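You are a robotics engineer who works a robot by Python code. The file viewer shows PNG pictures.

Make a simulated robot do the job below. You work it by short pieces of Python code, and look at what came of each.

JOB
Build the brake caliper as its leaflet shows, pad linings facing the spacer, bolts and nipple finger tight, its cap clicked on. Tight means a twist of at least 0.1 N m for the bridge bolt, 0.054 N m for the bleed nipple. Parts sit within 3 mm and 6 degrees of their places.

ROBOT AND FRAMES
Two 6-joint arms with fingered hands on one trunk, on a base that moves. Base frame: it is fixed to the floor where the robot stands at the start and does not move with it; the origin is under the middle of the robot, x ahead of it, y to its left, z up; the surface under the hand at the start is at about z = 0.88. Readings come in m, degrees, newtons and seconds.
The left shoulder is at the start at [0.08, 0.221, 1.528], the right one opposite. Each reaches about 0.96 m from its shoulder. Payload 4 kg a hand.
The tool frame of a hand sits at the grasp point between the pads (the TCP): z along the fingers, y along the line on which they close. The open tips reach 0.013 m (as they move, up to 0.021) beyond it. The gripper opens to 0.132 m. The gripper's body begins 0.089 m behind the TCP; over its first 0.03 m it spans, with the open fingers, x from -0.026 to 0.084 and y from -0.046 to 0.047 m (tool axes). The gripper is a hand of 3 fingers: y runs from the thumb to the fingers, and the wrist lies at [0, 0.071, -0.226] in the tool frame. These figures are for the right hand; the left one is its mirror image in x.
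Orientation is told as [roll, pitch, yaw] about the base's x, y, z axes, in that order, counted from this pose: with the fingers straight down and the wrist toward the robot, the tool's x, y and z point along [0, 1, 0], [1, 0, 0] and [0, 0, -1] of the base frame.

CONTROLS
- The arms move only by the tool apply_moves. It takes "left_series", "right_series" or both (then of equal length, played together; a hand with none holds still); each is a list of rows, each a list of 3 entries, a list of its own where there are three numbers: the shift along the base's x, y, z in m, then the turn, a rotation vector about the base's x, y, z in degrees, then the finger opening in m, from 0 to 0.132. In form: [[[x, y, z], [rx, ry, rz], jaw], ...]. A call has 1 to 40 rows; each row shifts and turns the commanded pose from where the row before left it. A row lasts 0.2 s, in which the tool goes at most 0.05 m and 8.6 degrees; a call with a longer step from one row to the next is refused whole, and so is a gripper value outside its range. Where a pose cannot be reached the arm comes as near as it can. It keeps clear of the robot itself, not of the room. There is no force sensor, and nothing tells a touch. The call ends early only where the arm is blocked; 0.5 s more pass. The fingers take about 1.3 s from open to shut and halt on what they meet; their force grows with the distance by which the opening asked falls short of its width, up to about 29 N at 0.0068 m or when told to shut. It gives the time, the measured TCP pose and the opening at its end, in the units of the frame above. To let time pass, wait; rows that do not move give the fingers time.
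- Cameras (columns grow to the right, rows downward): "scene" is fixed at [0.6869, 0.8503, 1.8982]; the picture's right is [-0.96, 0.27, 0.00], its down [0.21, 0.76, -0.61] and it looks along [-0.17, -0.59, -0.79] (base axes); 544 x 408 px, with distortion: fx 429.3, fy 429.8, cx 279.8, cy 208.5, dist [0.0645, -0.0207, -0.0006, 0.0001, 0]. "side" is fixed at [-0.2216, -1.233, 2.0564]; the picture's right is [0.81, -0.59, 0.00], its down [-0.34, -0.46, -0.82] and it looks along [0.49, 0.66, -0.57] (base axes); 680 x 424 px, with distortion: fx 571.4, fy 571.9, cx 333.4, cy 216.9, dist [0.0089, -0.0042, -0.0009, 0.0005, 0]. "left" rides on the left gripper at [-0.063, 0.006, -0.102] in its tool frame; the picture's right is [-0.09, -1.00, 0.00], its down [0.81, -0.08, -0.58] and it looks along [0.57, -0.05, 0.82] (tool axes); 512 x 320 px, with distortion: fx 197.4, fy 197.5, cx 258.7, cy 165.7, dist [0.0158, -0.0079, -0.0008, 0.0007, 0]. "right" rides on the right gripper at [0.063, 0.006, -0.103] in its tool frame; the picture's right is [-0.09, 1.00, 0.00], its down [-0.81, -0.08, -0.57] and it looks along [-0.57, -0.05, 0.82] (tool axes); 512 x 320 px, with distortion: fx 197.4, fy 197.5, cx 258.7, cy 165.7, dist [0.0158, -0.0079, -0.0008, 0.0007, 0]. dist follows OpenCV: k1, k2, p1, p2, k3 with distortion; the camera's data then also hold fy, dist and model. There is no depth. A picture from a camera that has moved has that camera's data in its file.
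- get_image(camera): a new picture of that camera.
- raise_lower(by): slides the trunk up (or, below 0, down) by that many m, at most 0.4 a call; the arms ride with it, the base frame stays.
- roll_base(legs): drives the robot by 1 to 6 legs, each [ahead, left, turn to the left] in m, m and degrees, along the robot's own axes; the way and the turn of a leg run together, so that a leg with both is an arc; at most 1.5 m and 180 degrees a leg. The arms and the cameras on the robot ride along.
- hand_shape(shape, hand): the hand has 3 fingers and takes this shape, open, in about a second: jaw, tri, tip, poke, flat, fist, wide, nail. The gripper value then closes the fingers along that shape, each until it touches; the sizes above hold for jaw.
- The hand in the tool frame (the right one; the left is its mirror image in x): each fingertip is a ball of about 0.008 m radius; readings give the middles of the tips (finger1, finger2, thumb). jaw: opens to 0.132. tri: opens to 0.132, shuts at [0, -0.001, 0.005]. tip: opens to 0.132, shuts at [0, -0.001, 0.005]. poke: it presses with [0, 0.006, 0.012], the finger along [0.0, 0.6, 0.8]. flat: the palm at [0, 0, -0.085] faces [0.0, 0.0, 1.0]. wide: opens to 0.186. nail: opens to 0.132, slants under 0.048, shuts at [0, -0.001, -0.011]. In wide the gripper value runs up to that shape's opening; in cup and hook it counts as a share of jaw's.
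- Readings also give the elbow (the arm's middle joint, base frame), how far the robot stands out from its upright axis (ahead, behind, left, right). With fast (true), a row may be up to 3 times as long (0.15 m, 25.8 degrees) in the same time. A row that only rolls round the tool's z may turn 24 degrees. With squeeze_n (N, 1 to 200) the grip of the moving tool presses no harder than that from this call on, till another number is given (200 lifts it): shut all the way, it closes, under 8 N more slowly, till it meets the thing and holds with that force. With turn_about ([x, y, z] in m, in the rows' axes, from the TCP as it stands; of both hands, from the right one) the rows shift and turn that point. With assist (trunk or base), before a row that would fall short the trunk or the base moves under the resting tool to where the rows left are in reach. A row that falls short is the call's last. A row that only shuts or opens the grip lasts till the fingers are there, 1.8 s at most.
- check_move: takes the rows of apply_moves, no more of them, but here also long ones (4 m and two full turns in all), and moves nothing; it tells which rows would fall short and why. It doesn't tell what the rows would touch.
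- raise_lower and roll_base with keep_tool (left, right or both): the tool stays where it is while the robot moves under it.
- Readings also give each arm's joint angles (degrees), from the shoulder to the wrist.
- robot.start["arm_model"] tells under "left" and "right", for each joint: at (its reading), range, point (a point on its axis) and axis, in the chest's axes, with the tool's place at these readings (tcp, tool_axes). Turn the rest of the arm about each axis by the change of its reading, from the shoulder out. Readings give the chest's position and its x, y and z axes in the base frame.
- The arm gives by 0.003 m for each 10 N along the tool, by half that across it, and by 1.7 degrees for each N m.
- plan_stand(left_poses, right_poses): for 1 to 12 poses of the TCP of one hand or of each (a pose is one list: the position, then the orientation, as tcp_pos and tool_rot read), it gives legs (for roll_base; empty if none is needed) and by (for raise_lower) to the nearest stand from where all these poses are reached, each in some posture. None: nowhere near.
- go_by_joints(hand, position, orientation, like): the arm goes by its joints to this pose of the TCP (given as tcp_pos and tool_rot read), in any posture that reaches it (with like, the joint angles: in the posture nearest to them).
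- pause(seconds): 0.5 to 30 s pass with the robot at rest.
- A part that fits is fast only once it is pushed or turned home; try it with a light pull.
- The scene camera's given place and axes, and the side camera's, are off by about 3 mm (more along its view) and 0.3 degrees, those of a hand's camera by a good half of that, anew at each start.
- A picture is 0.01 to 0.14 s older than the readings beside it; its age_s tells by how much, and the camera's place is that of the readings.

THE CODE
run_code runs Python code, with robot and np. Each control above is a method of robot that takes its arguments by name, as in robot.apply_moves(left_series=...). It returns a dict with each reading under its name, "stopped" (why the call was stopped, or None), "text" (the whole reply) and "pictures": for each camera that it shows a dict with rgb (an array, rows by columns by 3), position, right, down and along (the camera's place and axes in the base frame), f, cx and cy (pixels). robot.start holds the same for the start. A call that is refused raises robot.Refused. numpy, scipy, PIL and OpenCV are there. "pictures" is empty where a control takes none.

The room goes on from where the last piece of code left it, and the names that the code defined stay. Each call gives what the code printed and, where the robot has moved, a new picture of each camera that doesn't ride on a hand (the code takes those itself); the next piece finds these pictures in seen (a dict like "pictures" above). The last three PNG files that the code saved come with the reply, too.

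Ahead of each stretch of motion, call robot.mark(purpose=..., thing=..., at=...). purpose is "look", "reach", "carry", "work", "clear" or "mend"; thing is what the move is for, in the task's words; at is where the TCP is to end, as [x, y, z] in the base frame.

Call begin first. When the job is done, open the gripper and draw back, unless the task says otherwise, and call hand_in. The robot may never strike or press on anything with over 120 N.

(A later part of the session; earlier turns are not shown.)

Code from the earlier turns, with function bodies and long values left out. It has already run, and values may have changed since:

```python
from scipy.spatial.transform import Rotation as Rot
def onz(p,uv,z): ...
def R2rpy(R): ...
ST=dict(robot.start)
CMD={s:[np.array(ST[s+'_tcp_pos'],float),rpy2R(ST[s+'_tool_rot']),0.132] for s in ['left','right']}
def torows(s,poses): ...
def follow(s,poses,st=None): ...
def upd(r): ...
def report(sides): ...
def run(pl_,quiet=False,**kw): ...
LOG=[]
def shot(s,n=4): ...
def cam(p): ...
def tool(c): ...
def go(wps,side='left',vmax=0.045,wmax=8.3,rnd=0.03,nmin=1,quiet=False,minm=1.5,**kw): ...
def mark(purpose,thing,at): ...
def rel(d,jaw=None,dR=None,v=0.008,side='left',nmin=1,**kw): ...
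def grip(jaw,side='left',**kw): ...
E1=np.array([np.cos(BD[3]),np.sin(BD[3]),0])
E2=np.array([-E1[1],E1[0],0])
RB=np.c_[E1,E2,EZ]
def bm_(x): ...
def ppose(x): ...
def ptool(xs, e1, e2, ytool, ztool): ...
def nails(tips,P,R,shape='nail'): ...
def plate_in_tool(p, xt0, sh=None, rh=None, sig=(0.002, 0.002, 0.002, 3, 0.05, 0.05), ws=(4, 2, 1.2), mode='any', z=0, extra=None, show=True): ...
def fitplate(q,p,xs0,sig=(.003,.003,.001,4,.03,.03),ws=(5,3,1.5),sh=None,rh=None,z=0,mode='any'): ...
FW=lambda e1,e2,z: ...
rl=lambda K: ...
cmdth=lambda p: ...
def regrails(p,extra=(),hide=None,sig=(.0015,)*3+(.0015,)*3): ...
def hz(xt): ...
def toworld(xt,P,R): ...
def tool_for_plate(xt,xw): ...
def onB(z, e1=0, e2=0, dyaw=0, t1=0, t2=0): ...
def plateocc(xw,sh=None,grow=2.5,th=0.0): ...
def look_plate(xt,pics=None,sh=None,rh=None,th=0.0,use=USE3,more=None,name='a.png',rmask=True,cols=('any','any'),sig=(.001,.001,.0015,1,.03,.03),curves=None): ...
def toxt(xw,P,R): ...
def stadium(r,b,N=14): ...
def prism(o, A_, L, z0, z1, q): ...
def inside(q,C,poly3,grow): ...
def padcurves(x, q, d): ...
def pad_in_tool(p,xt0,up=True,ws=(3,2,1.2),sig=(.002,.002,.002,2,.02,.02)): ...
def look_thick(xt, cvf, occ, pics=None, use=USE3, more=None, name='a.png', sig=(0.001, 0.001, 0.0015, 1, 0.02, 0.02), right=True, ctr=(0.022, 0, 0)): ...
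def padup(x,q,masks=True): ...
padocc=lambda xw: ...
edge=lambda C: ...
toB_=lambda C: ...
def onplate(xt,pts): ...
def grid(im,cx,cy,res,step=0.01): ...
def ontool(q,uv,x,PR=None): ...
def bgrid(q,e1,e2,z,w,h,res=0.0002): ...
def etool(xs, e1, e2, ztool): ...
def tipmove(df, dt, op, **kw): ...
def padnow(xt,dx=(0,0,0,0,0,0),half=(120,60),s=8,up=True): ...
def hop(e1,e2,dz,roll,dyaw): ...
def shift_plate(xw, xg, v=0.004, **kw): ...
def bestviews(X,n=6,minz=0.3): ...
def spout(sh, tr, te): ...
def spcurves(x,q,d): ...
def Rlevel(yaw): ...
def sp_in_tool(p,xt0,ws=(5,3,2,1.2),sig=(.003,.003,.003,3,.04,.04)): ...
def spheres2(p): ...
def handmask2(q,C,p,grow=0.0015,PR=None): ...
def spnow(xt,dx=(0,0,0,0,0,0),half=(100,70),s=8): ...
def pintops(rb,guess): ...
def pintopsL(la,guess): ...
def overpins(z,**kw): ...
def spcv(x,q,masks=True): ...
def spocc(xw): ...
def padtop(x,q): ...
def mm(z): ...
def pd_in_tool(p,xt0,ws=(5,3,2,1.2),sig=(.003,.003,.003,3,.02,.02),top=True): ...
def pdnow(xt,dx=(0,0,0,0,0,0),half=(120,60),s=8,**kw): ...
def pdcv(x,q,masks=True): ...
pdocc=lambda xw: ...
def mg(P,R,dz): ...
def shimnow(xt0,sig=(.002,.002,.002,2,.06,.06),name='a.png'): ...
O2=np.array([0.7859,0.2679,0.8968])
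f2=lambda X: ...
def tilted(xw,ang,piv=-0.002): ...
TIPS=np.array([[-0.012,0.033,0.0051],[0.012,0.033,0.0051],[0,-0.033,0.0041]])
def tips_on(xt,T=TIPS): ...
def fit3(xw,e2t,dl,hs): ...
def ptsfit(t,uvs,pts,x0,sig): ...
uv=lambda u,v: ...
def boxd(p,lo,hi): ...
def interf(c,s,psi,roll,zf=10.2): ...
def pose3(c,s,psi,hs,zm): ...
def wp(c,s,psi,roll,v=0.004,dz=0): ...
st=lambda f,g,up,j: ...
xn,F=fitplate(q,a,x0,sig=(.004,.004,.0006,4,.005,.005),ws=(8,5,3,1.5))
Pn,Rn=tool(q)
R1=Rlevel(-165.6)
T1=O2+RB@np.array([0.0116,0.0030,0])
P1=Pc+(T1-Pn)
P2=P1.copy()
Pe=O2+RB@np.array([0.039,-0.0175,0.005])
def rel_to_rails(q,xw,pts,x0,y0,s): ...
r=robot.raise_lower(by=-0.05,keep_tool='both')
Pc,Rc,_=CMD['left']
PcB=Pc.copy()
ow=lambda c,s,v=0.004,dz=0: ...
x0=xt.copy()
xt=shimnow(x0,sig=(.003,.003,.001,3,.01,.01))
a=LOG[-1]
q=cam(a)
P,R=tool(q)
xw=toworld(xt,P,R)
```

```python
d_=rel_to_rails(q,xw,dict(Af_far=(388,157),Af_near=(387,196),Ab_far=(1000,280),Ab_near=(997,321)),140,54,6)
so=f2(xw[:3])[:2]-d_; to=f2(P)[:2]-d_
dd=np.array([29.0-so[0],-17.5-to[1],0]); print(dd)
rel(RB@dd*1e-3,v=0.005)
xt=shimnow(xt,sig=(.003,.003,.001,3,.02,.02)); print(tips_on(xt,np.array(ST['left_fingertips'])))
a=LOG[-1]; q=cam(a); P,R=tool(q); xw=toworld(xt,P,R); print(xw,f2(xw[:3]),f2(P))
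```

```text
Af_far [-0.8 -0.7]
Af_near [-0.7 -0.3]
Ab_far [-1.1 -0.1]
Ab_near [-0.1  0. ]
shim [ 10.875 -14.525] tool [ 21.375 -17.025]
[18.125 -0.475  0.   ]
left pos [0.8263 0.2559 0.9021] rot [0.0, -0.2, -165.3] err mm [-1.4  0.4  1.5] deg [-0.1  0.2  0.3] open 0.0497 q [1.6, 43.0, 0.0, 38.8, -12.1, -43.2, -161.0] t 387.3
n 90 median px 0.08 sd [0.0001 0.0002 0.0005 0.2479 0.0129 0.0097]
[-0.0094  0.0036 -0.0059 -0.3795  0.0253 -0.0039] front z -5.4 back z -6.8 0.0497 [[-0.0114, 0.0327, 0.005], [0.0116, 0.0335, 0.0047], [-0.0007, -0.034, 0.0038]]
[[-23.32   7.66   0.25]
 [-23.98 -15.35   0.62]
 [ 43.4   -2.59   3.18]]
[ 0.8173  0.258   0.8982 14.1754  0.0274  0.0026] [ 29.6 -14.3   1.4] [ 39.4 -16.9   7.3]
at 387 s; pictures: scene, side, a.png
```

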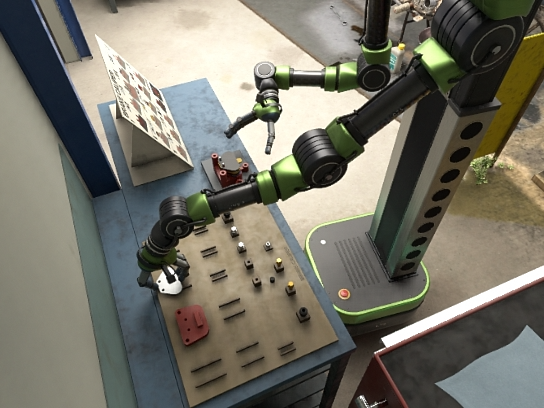

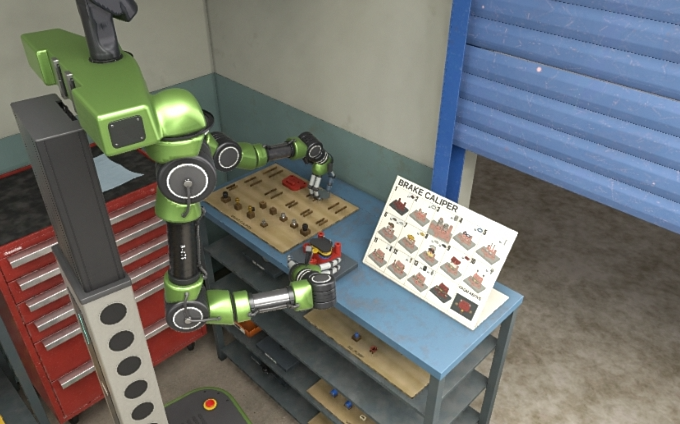

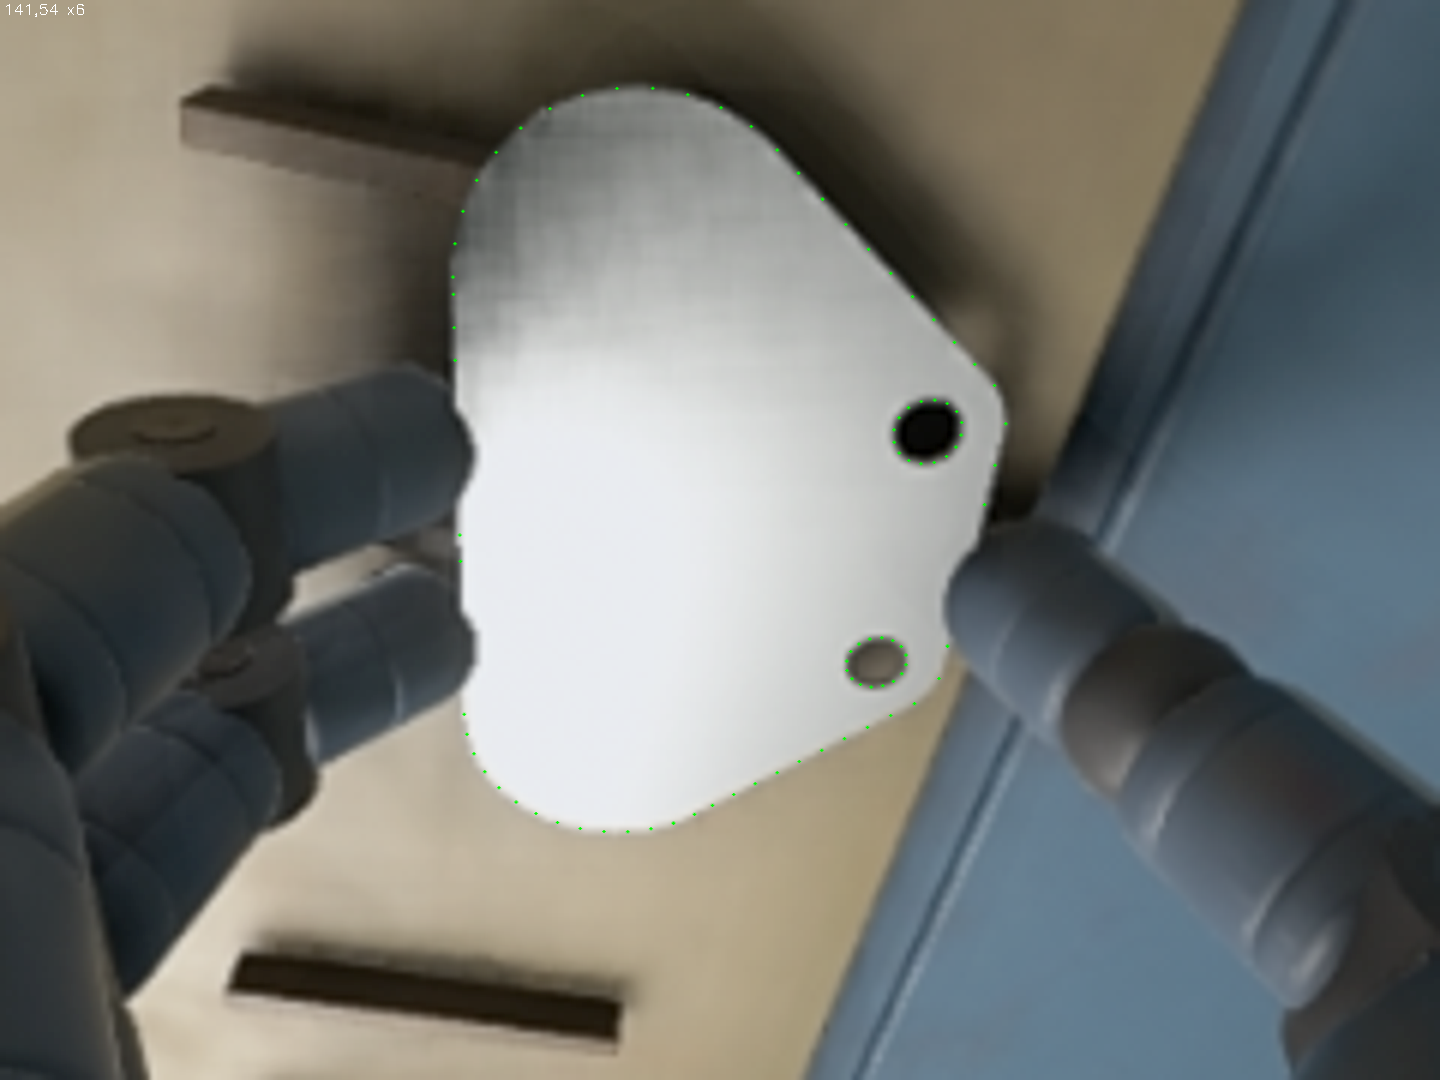

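```python
d_=rel_to_rails(q,xw,dict(Af_far=(181,101),Af_near=(182,141)),141,54,6)
grip(0.060)
rel([0,0,-0.0019],dR=Rot.from_euler('z',6,degrees=True).as_matrix()@E2*1.1,v=0.0015)
x0=xt.copy(); x0[2]=-0.0045; x0[4]=-0.015
xt=shimnow(x0,sig=(.003,.003,.002,3,.03,.02)); print(tips_on(xt),tips_on(xt,np.array(ST['left_fingertips'])))
a=LOG[-1]; q=cam(a); P,R=tool(q); xw=toworld(xt,P,R); print(xw,f2(xw[:3]),f2(P))
```

```text
Af_far [1.2 0.9]
Af_near [1.1 1.3]
shim [ 28.45 -15.4 ] tool [ 38.25 -18.  ]
opening 0.0589 [[-0.0118, 0.0371, 0.0055], [0.012, 0.0375, 0.0062], [0.0005, -0.0388, 0.0043]] [0.8265, 0.2559, 0.9018] t 388.2
left pos [0.8279 0.256  0.9024] rot [0.2, -1.1, -165.4] err mm [0.2 0.5 3.7] deg [-0.2 -0.1  0.2] open 0.0591 q [1.8, 44.5, 0.0, 36.0, -11.6, -42.8, -161.2] t 389.2
n 104 median px 0.09 sd [0.0001 0.0001 0.0004 0.2313 0.0123 0.0084]
[-0.0097  0.0037 -0.0053 -0.3017 -0.0148 -0.0055] front z -5.5 back z -4.7 0.0591 [[-0.0118, 0.0371, 0.0055], [0.0124, 0.0372, 0.0048], [0.0005, -0.0388, 0.0043]]
[[-23.31   8.13   0.47]
 [-23.19 -15.87   0.6 ]
 [ 42.76  -3.52   0.56]] [[-27.42   7.91   0.13]
 [-27.38 -16.29   0.97]
 [ 48.56  -3.99   0.27]]
[ 0.8159  0.2572  0.8969 14.2197  0.0056  0.0002] [ 28.1 -15.    0.1] [ 38.3 -17.6   5.2]
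at 389 s; pictures: scene, side, a.png
```

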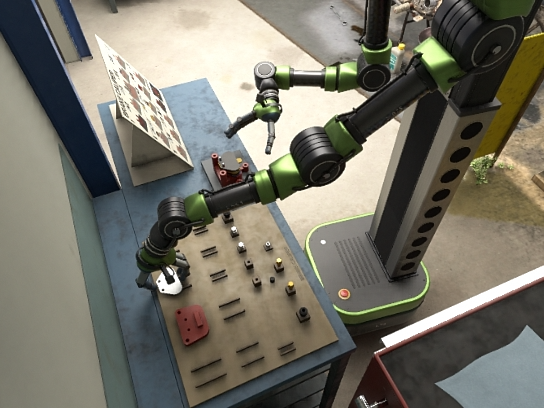

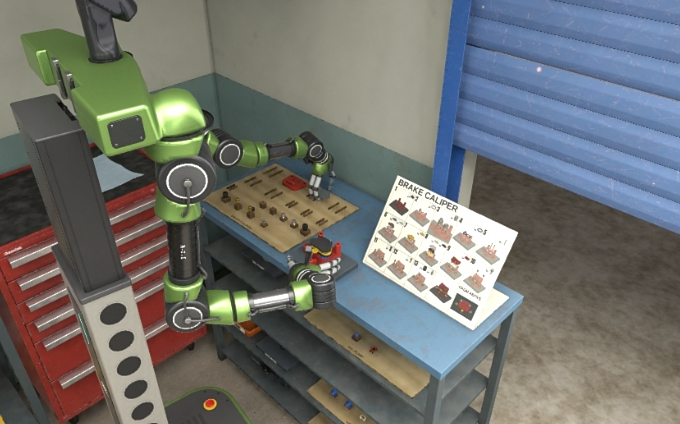

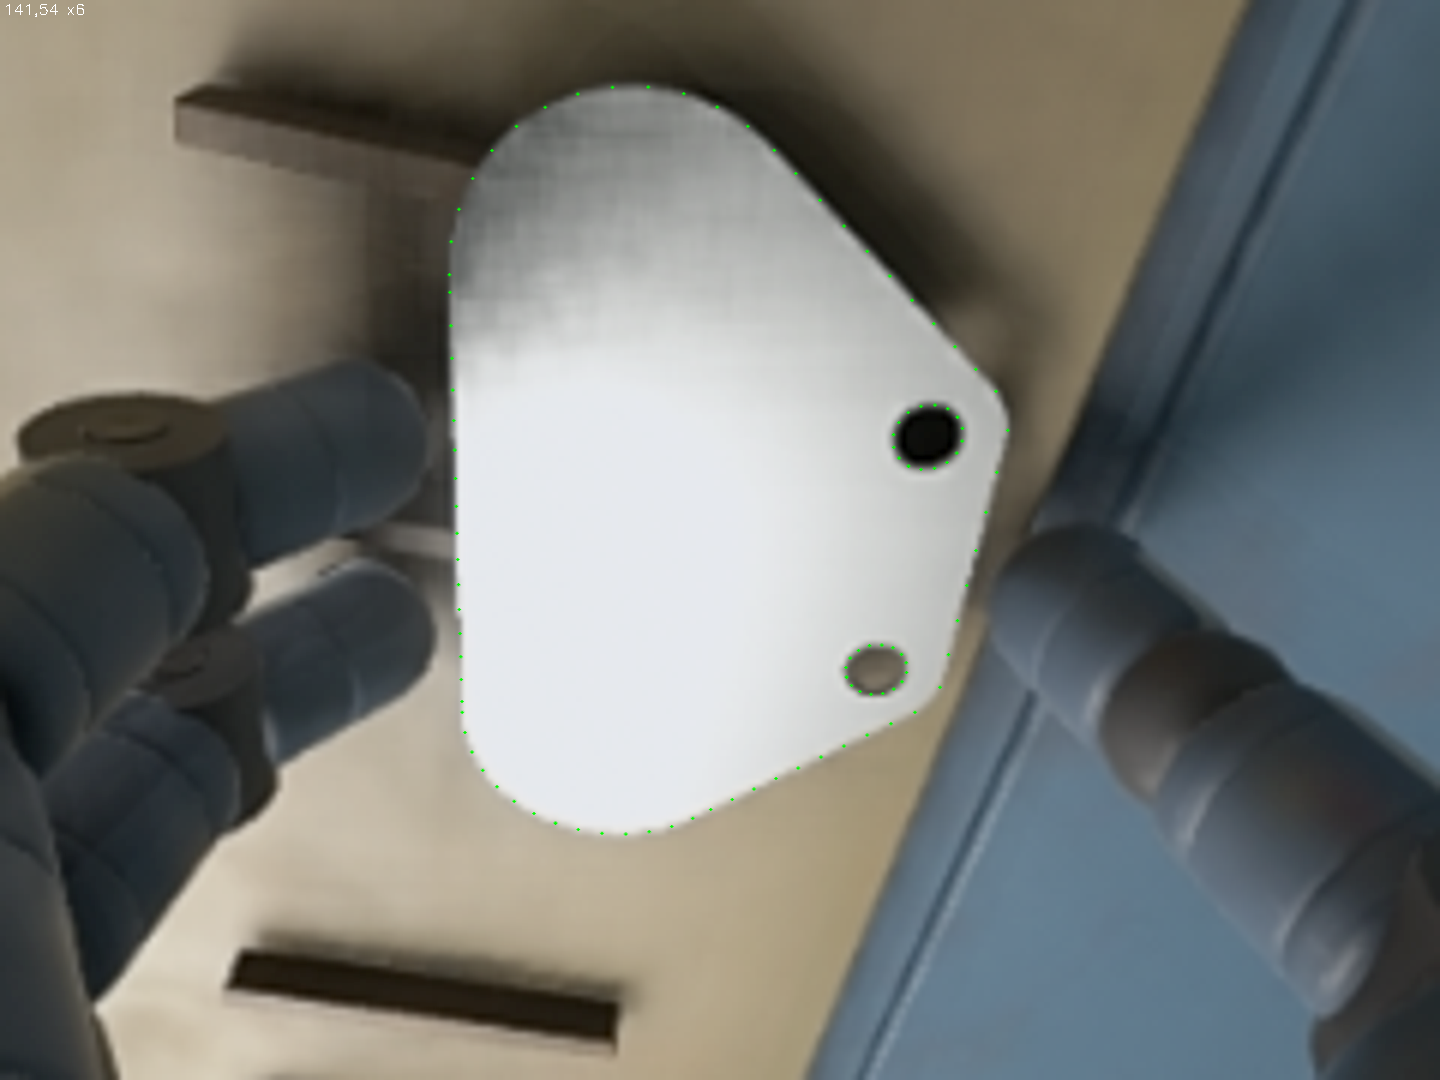

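```python
rel([0,0,0.0004],dR=Rot.from_euler('z',6,degrees=True).as_matrix()@E2*0.9,v=0.0015)
x0=xt.copy(); x0[4]-=0.015
xt=shimnow(x0,sig=(.003,.003,.002,3,.02,.02),name='b.png'); print(tips_on(xt))
grip(0.0,squeeze_n=4)
if ST['left_opening']>0.0515: run({'left':[CMD['left'][:]]*2})
xt=shimnow(xt,sig=(.003,.003,.002,3,.02,.02)); print(tips_on(xt),tips_on(xt,np.array(ST['left_fingertips'])))
```

```text
left pos [0.8272 0.2561 0.9005] rot [0.2, -2.0, -165.5] err mm [-0.5  0.6  1.4] deg [-0.2 -0.   0.1] open 0.0593 q [1.9, 45.8, 0.0, 33.7, -11.2, -42.6, -161.5] t 389.8
n 104 median px 0.10 sd [0.0001 0.0001 0.0004 0.2362 0.012  0.0082]
[-0.0104  0.0038 -0.0049 -0.3096 -0.0276 -0.0073] front z -5.3 back z -3.8 0.0593 [[-0.0112, 0.0374, 0.0047], [0.0124, 0.0372, 0.0048], [0.0005, -0.0388, 0.0043]]
[[-22.63   8.08   0.31]
 [-22.51 -15.92   0.49]
 [ 43.43  -3.57  -0.42]]
opening 0.0493 [[-0.0117, 0.0317, 0.0049], [0.0119, 0.0329, 0.0064], [0.0003, -0.0352, 0.0047]] [0.8279, 0.2558, 0.9029] t 390.6
n 91 median px 0.09 sd [0.0001 0.0002 0.0004 0.2446 0.0128 0.0089]
[-0.009   0.0039 -0.0056  0.2998 -0.0291 -0.0052] front z -6.1 back z -4.5 0.0493 [[-0.0117, 0.0317, 0.0049], [0.0119, 0.0329, 0.0064], [0.0003, -0.0352, 0.0047]]
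[[-23.94   8.25   1.16]
 [-24.06 -15.75   1.29]
 [ 42.    -4.1    0.3 ]] [[-22.64   7.95   1.33]
 [-24.   -15.65  -0.02]
 [ 44.18  -4.41  -0.36]]
at 391 s; pictures: scene, side, b.png, a.png
```

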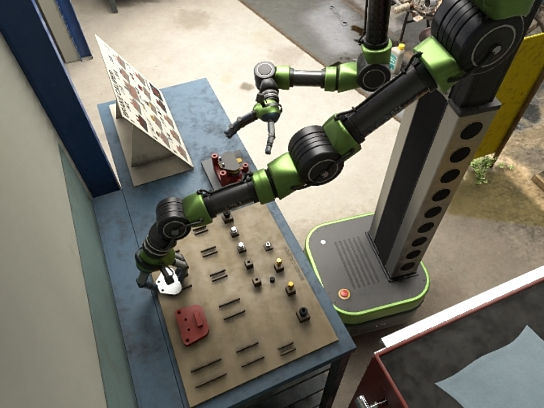

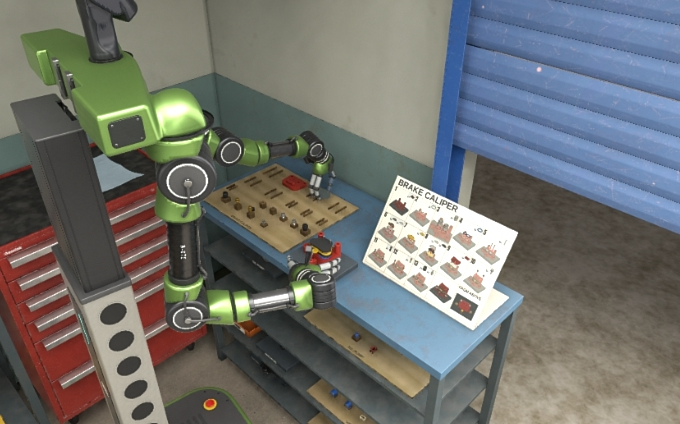

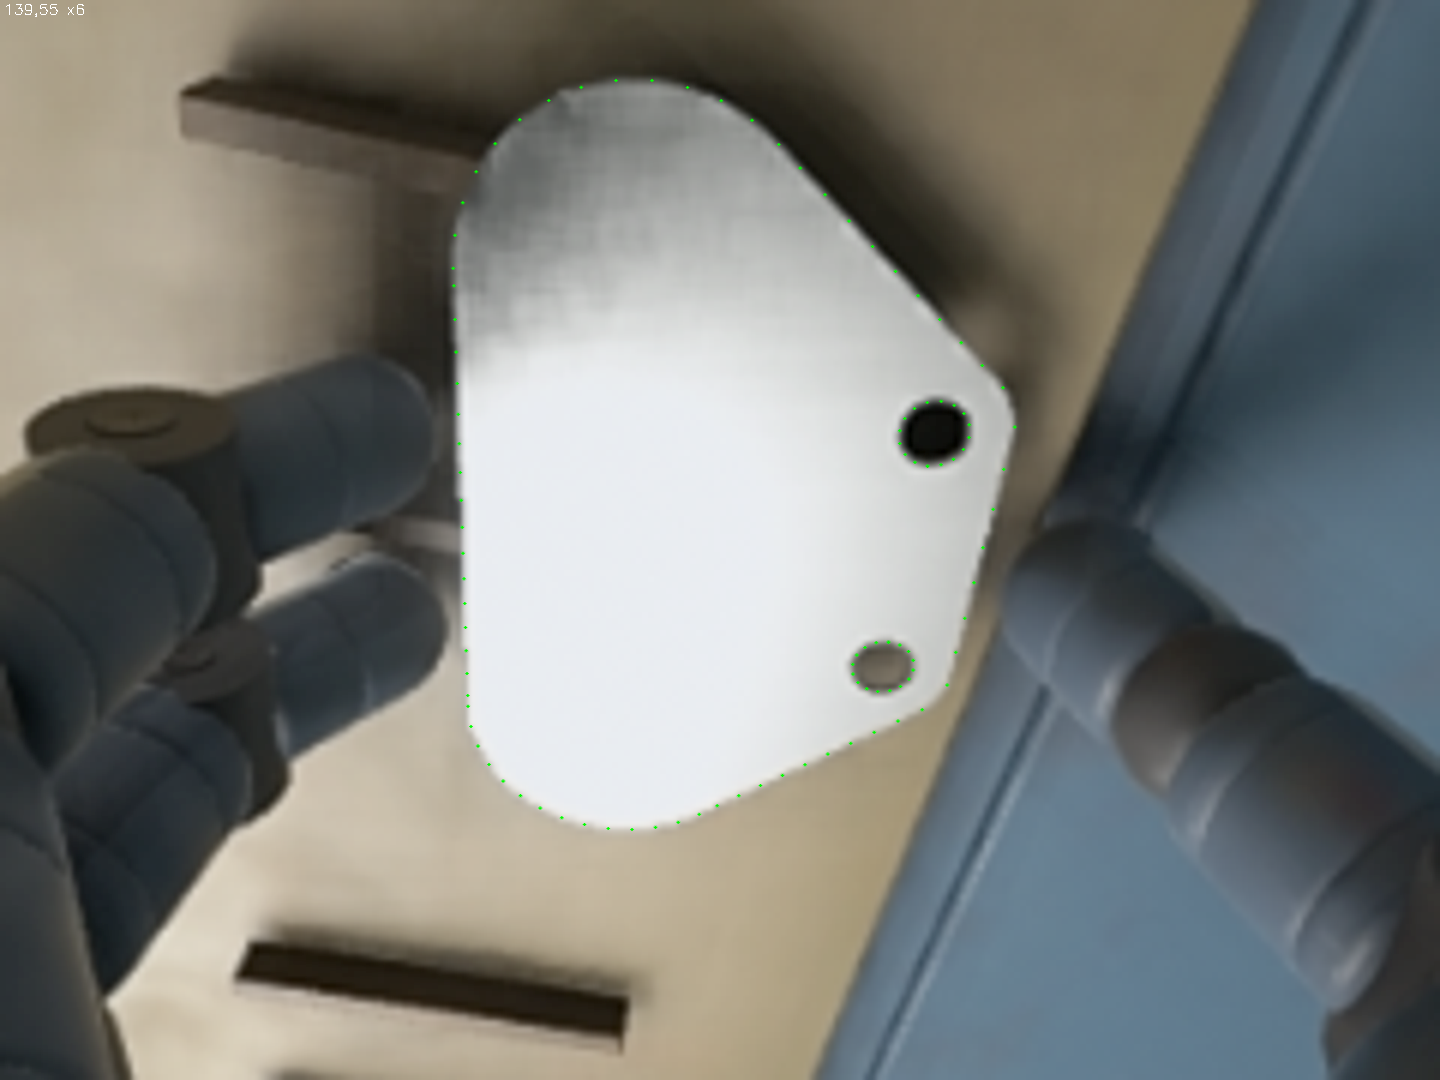

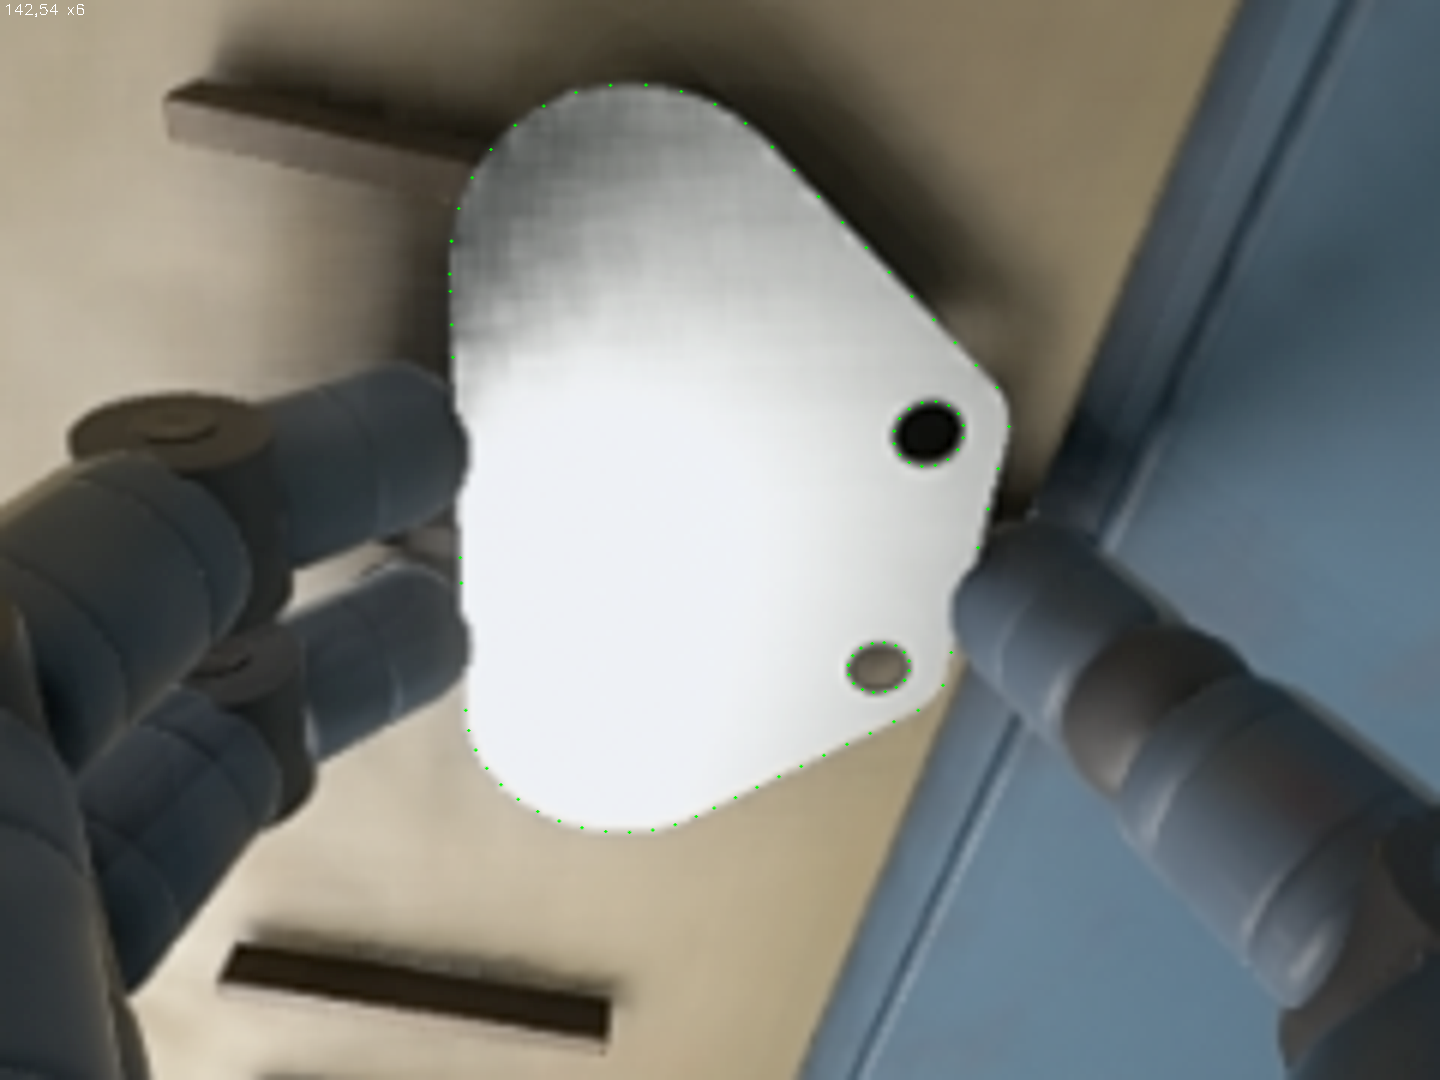

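```python
rel([0,0,-0.0006],dR=Rot.from_euler('z',6,degrees=True).as_matrix()@E2*-0.8,v=0.0015)
xt=shimnow(xt,sig=(.003,.003,.002,3,.02,.02)); print(tips_on(xt),tips_on(xt,np.array(ST['left_fingertips'])))
```

```text
left pos [0.8274 0.2556 0.9028] rot [0.2, -1.3, -165.4] err mm [-0.3  0.1  4.3] deg [-0.2  0.   0.2] open 0.0492 q [1.8, 44.7, 0.0, 35.7, -11.7, -42.7, -161.2] t 391.5
n 90 median px 0.11 sd [0.0001 0.0002 0.0004 0.2547 0.0135 0.0092]
[-0.0094  0.0038 -0.0053  0.4914 -0.0272 -0.0009] front z -5.8 back z -4.3 0.0492 [[-0.0117, 0.0317, 0.0049], [0.0118, 0.0324, 0.0052], [-0.0006, -0.0328, 0.0041]]
[[-23.52   8.36   0.82]
 [-23.72 -15.63   0.84]
 [ 42.38  -4.2    0.03]] [[-22.21   8.05   0.99]
 [-23.12 -15.44   0.72]
 [ 42.19  -3.6    0.04]]
at 391 s; pictures: scene, side, a.png
```

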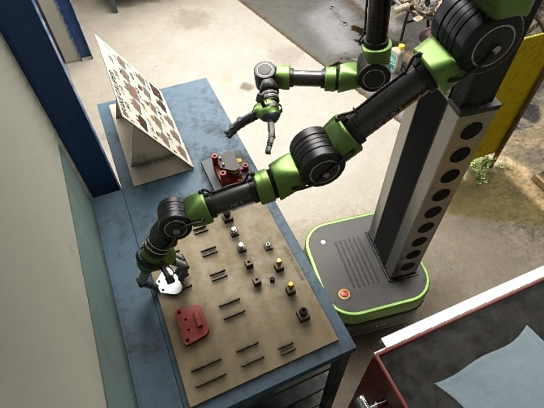

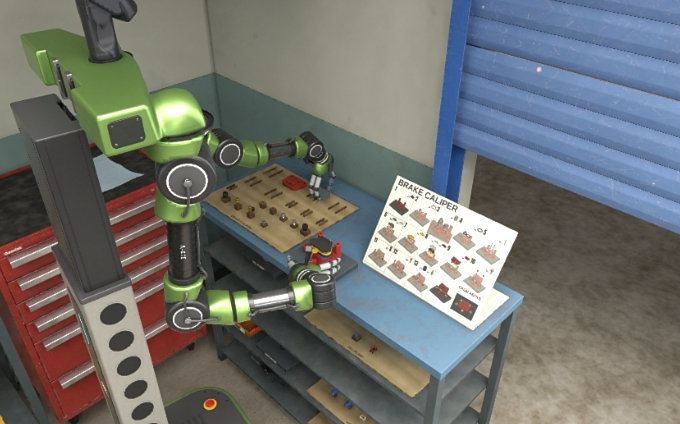

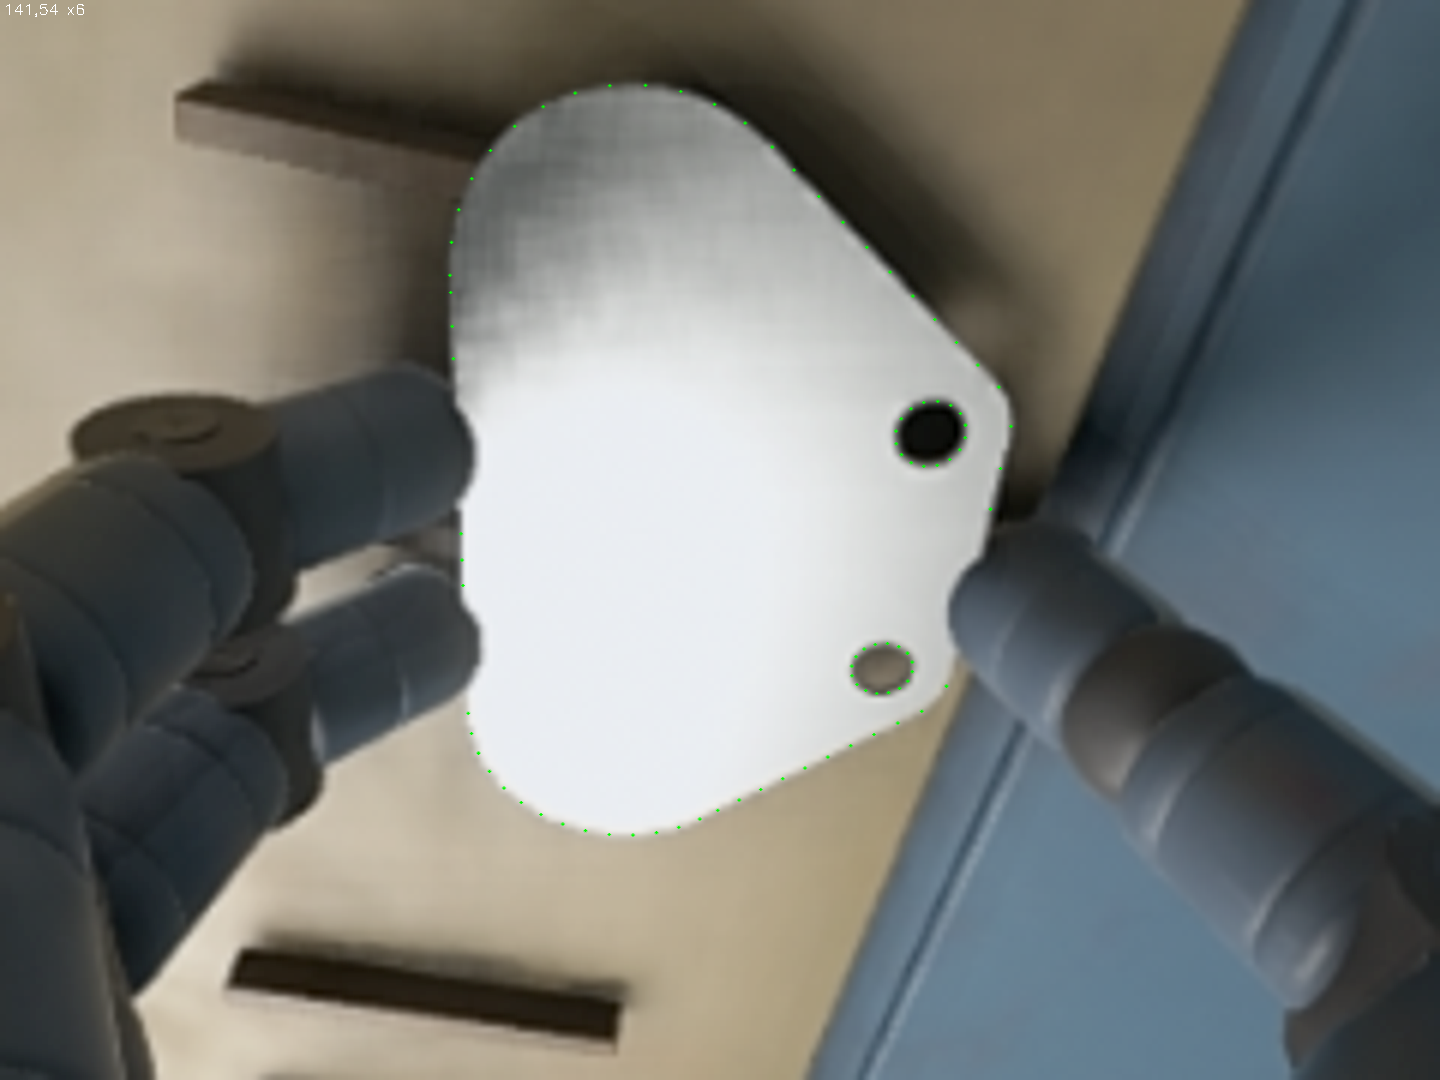

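```python
xS2=xt.copy(); Pc,Rc,_=CMD['left']
mark('carry','second shim',ptool(onB(0.032),0.0095,-0.004,0,0.005)[0])
go([(Pc+[0,0,0.0055],Rc,0.0,0.003),(Pc-0.022*E1+[0,0,0.0075],Rc,0.0,0.008)],rnd=0.002)
xt=shimnow(xt,sig=(.003,.003,.003,3,.05,.05)); print(tips_on(xt),xt-xS2)
```

```text
left pos [0.804  0.2533 0.9084] rot [0.1, -1.2, -165.4] err mm [-1.9  1.   2.4] deg [-0.1 -0.   0.2] open 0.049 q [1.5, 37.5, 0.0, 49.7, -10.6, -49.4, -162.7] t 393.3
n 90 median px 0.10 sd [0.0001 0.0002 0.0004 0.2643 0.0134 0.0096]
[-0.0098  0.0039 -0.0059  0.5452 -0.0425  0.0031] front z -6.6 back z -4.3 0.049 [[-0.0122, 0.0323, 0.0054], [0.0117, 0.0332, 0.0053], [-0.0006, -0.0328, 0.0041]]
[[-23.04   8.35   1.79]
 [-23.26 -15.64   1.72]
 [ 42.83  -4.27  -0.05]] [-0.0004  0.     -0.0006  0.0539 -0.0153  0.004 ]
at 393 s; pictures: scene, side, a.png
```

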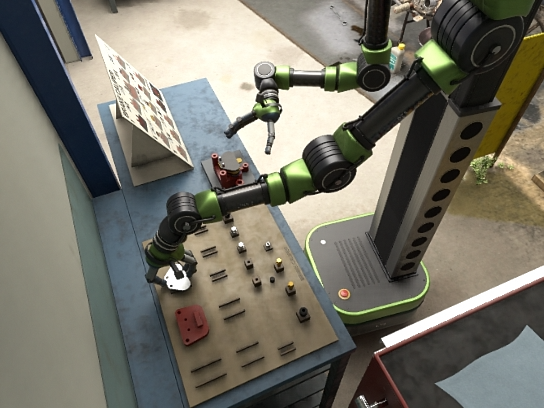

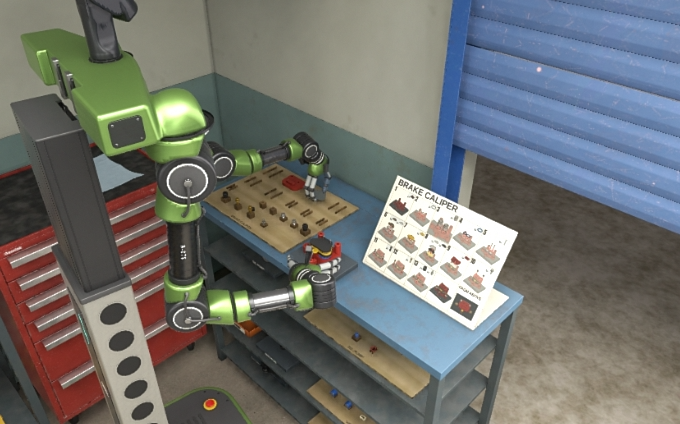

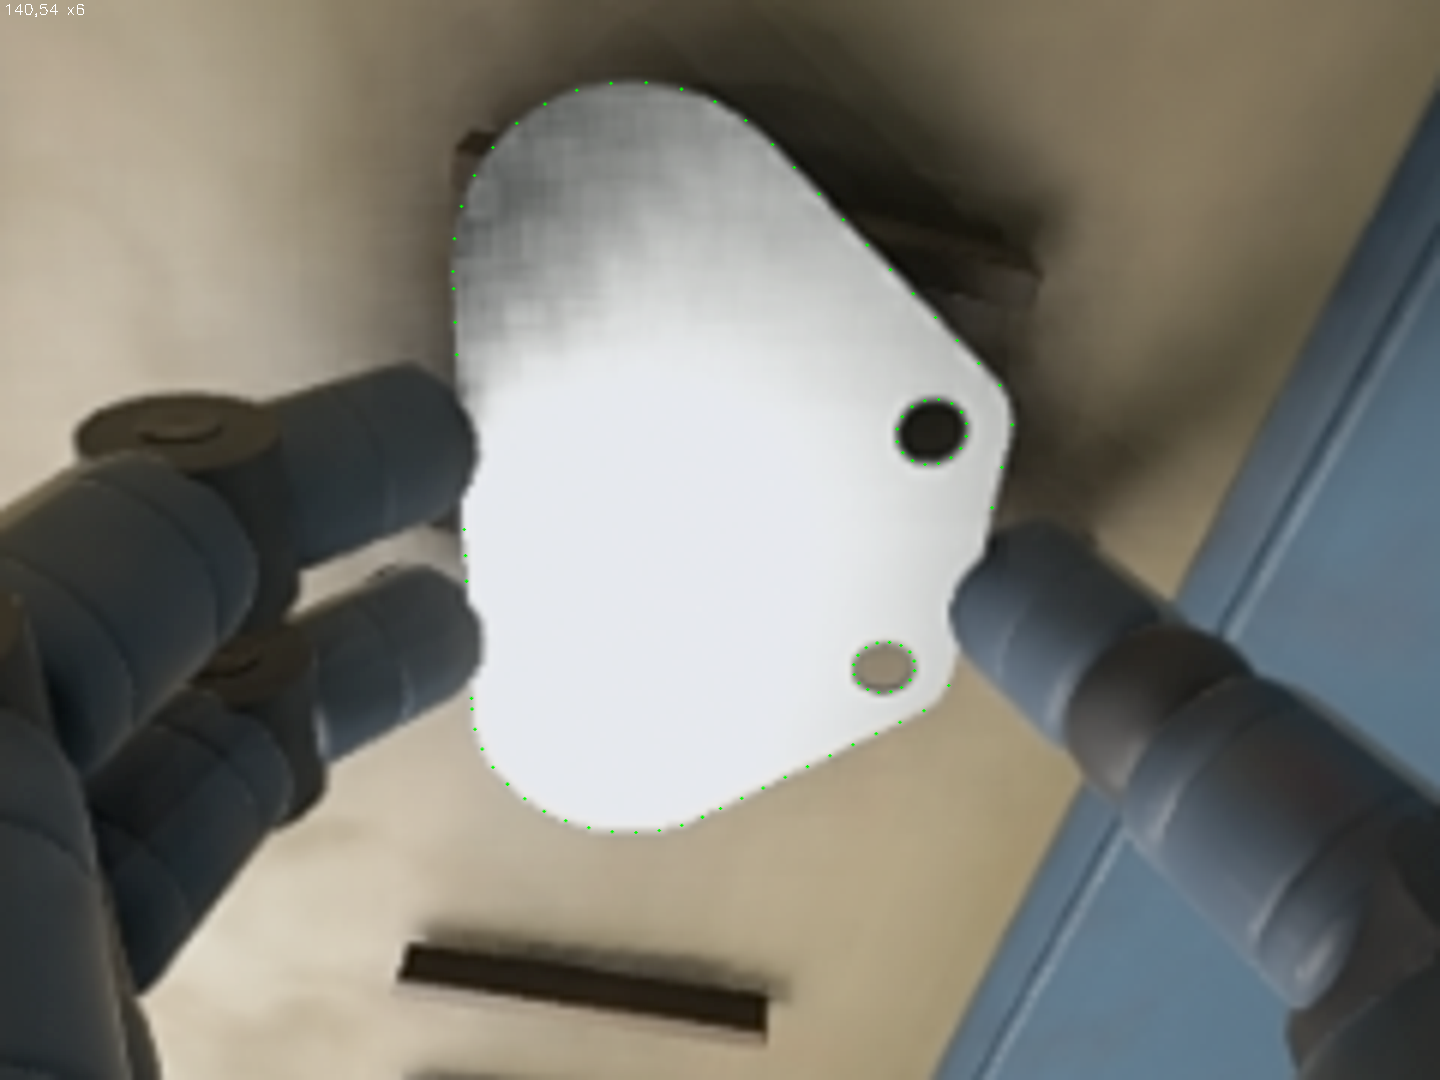

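```python
a=LOG[-1]; q=cam(a); P,R=tool(q); xw=toworld(xt,P,R)
d_=rel_to_rails(q,np.r_[xw[:2],0.8966+(P[2]-0.0058-0.8966-0.0050)*0,0,0,0],dict(Ab_far=(1042,272),Af_far=(455,150)),140,54,6); so=f2(xw[:3])[:2]-d_; print(xw,so)
mark('mend','second shim',O2+RB@np.array([0.008,0.050,0.008]))
Pc,Rc,_=CMD['left']; dx,dy=-2-np.clip(so[0],5,7.5),53.2-np.clip(so[1],-16,-13.5); print(dx,dy)
rv=np.radians([3.85,0,0])
st=lambda e1,e2,g,up,j: [Pc+RB@np.array([e1,e2,up])*1e-3,Rot.from_rotvec(rv*g).as_matrix()@Rc,j]
rows=[st(dx*0.9,1.0,0.2,4,0.0),st(dx,dy*0.42,0.8,5,0.0),st(dx,dy*0.88,1,4,0.0),st(dx,dy,1,1,0.0),st(dx,dy,1,-0.8,0.0),st(dx,dy,1,-0.8,0.062),st(dx,dy,1,-0.8,0.062)]
w,Q=follow('left',rows); print(w); tx=robot.check_move(left_series=torows('left',rows))['text']; print(tx)
if w>0.7 and 'every row is in reach' in tx:
    run({'left':rows})
    a=shot('left',8); q=cam(a); P,R=tool(q)
    xg=np.r_[(O2+RB@[-0.002,0.0535,0])[:2],0.8992,14.9,0,-0.067]
    x0=toxt(xg,P,R); x0[:2]=xt[:2]
    xt=shimnow(x0,sig=(.004,.004,.002,4,.03,.03)); xw=toworld(xt,P,R); print(xw,f2(xw[:3]),f2(P),tips_on(xt))
```

```text
Ab_far [-1.5  1.1]
Af_far [-1.4  0.6]
shim [  6.55 -14.55] tool [ 16.85 -17.35]
[ 0.7929  0.255   0.902  15.1045 -0.0264 -0.0008] [  6.55 -14.55]
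-8.55 67.75
2.550518477879905
every row is in reach
left fingertips at the last pose, as now bent (base frame): [[0.752, 0.322, 0.903], [0.758, 0.299, 0.901], [0.82, 0.328, 0.903]]
left pos [0.7873 0.3178 0.9055] rot [-3.5, -0.2, -165.4] err mm [-0.3 -0.2  0.3] deg [-0.2 -0.1  0.2] open 0.0615 q [6.5, 34.5, 0.0, 54.5, -10.3, -50.1, -169.2] t 395.5
n 104 median px 0.11 sd [0.0001 0.0001 0.0004 0.2416 0.0127 0.0091]
[-0.0097  0.0037 -0.0072  0.5887 -0.0168 -0.0019] front z -7.5 back z -6.6 0.0615 [[-0.012, 0.0385, 0.0054], [0.0116, 0.0391, 0.0049], [-0.0004, -0.0396, 0.0045]]
[ 0.7774  0.3194  0.8992 15.1009  0.002  -0.0644] [-0.9 52.2  2.4] [ 9.2 49.1  9.4] [[-23.21   8.5    2.5 ]
 [-23.46 -15.5    2.54]
 [ 42.67  -4.18   2.41]]
at 396 s; pictures: scene, side, a.png
```

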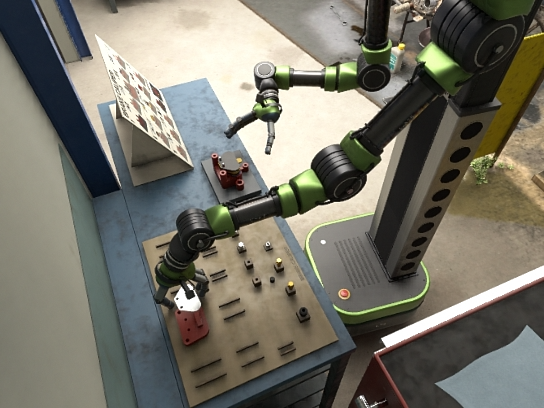

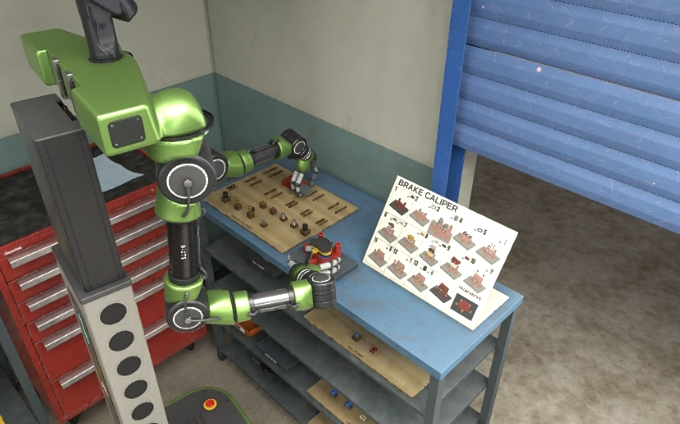

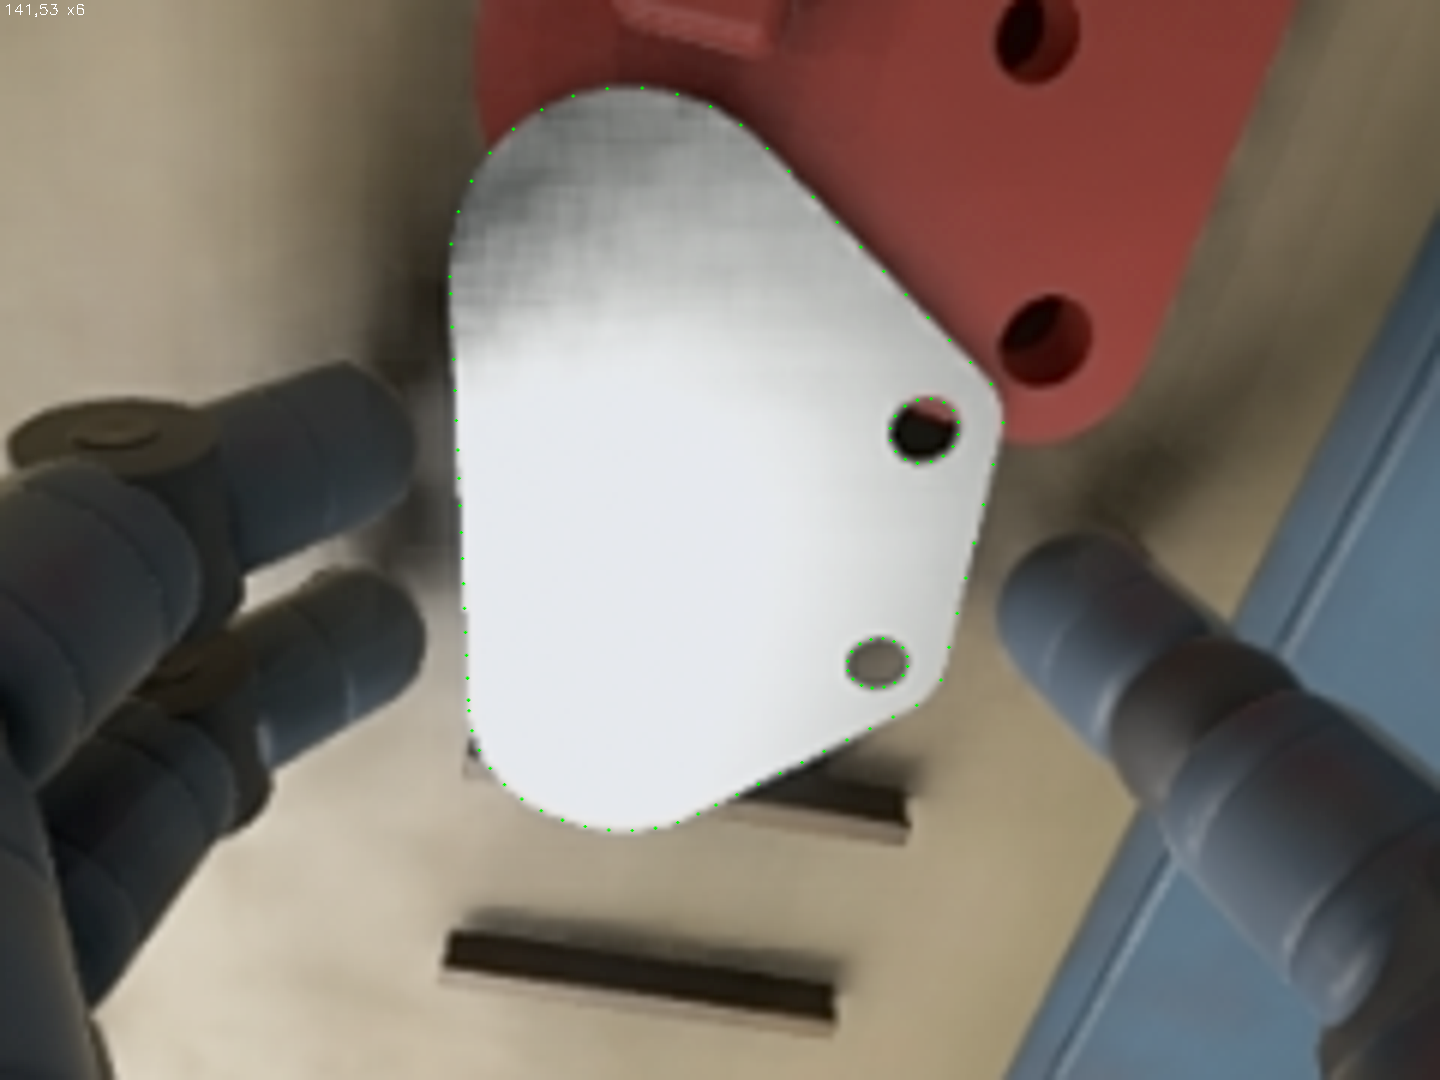

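```python
def fit3b(xw,g,hs):
    o,A_=ppose(xw); want=np.array([[-0.0232,g+0.012,hs[0]],[-0.0232,g-0.012,hs[1]],[0.0428,g,hs[2]]])@A_.T+o
    Rk=Rot.align_vectors(want-want.mean(0),TIPS-TIPS.mean(0))[0].as_matrix(); return want.mean(0)-Rk@TIPS.mean(0),Rk
Pk,Rk=fit3b(xw,0.0005,(-0.0005,-0.00035,-0.0004)); dR=Rk@R.T; Pc,Rc,_=CMD['left']; print((Pk-P)*1e3,R2rpy(Rk),mg(Pk,Rk,0))
go([(Pc+(Pk-P)*[1,1,0.5],dR@Rc,0.062,0.003),(Pc+(Pk-P),dR@Rc,0.062,0.0012)],rnd=0.001,minm=0.5)
xt=shimnow(toxt(xw,Pk,Rk),sig=(.003,.003,.001,3,.02,.02)); print(tips_on(xt),tips_on(xt,np.array(ST['left_fingertips'])))
```

```text
[-1.0217  4.4184 -2.5957] [  -3.2268    0.0044 -164.8516] (np.float64(3.0), [7, 35, 0, 52, -10, -48, -169])
left pos [0.7855 0.3227 0.9043] rot [-3.5, -0.3, -165.0] err mm [-1.   0.2  1.7] deg [-0.   0.2 -0. ] open 0.0615 q [6.9, 34.3, 0.0, 54.4, -10.3, -49.9, -169.2] t 396.6
n 104 median px 0.10 sd [0.0001 0.0002 0.0004 0.2521 0.0117 0.0083]
[-0.0093 -0.0016 -0.0051  0.0933 -0.0173 -0.0037] front z -5.4 back z -4.5 0.0615 [[-0.012, 0.0385, 0.0054], [0.0116, 0.0391, 0.0049], [-0.0004, -0.0396, 0.0045]]
[[-23.68  13.66   0.39]
 [-23.72 -10.34   0.48]
 [ 42.31   1.55   0.29]] [[-29.19  13.66   0.18]
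 [-29.81  -9.93   0.78]
 [ 48.9    1.93  -0.23]]
at 397 s; pictures: scene, side, a.png
```

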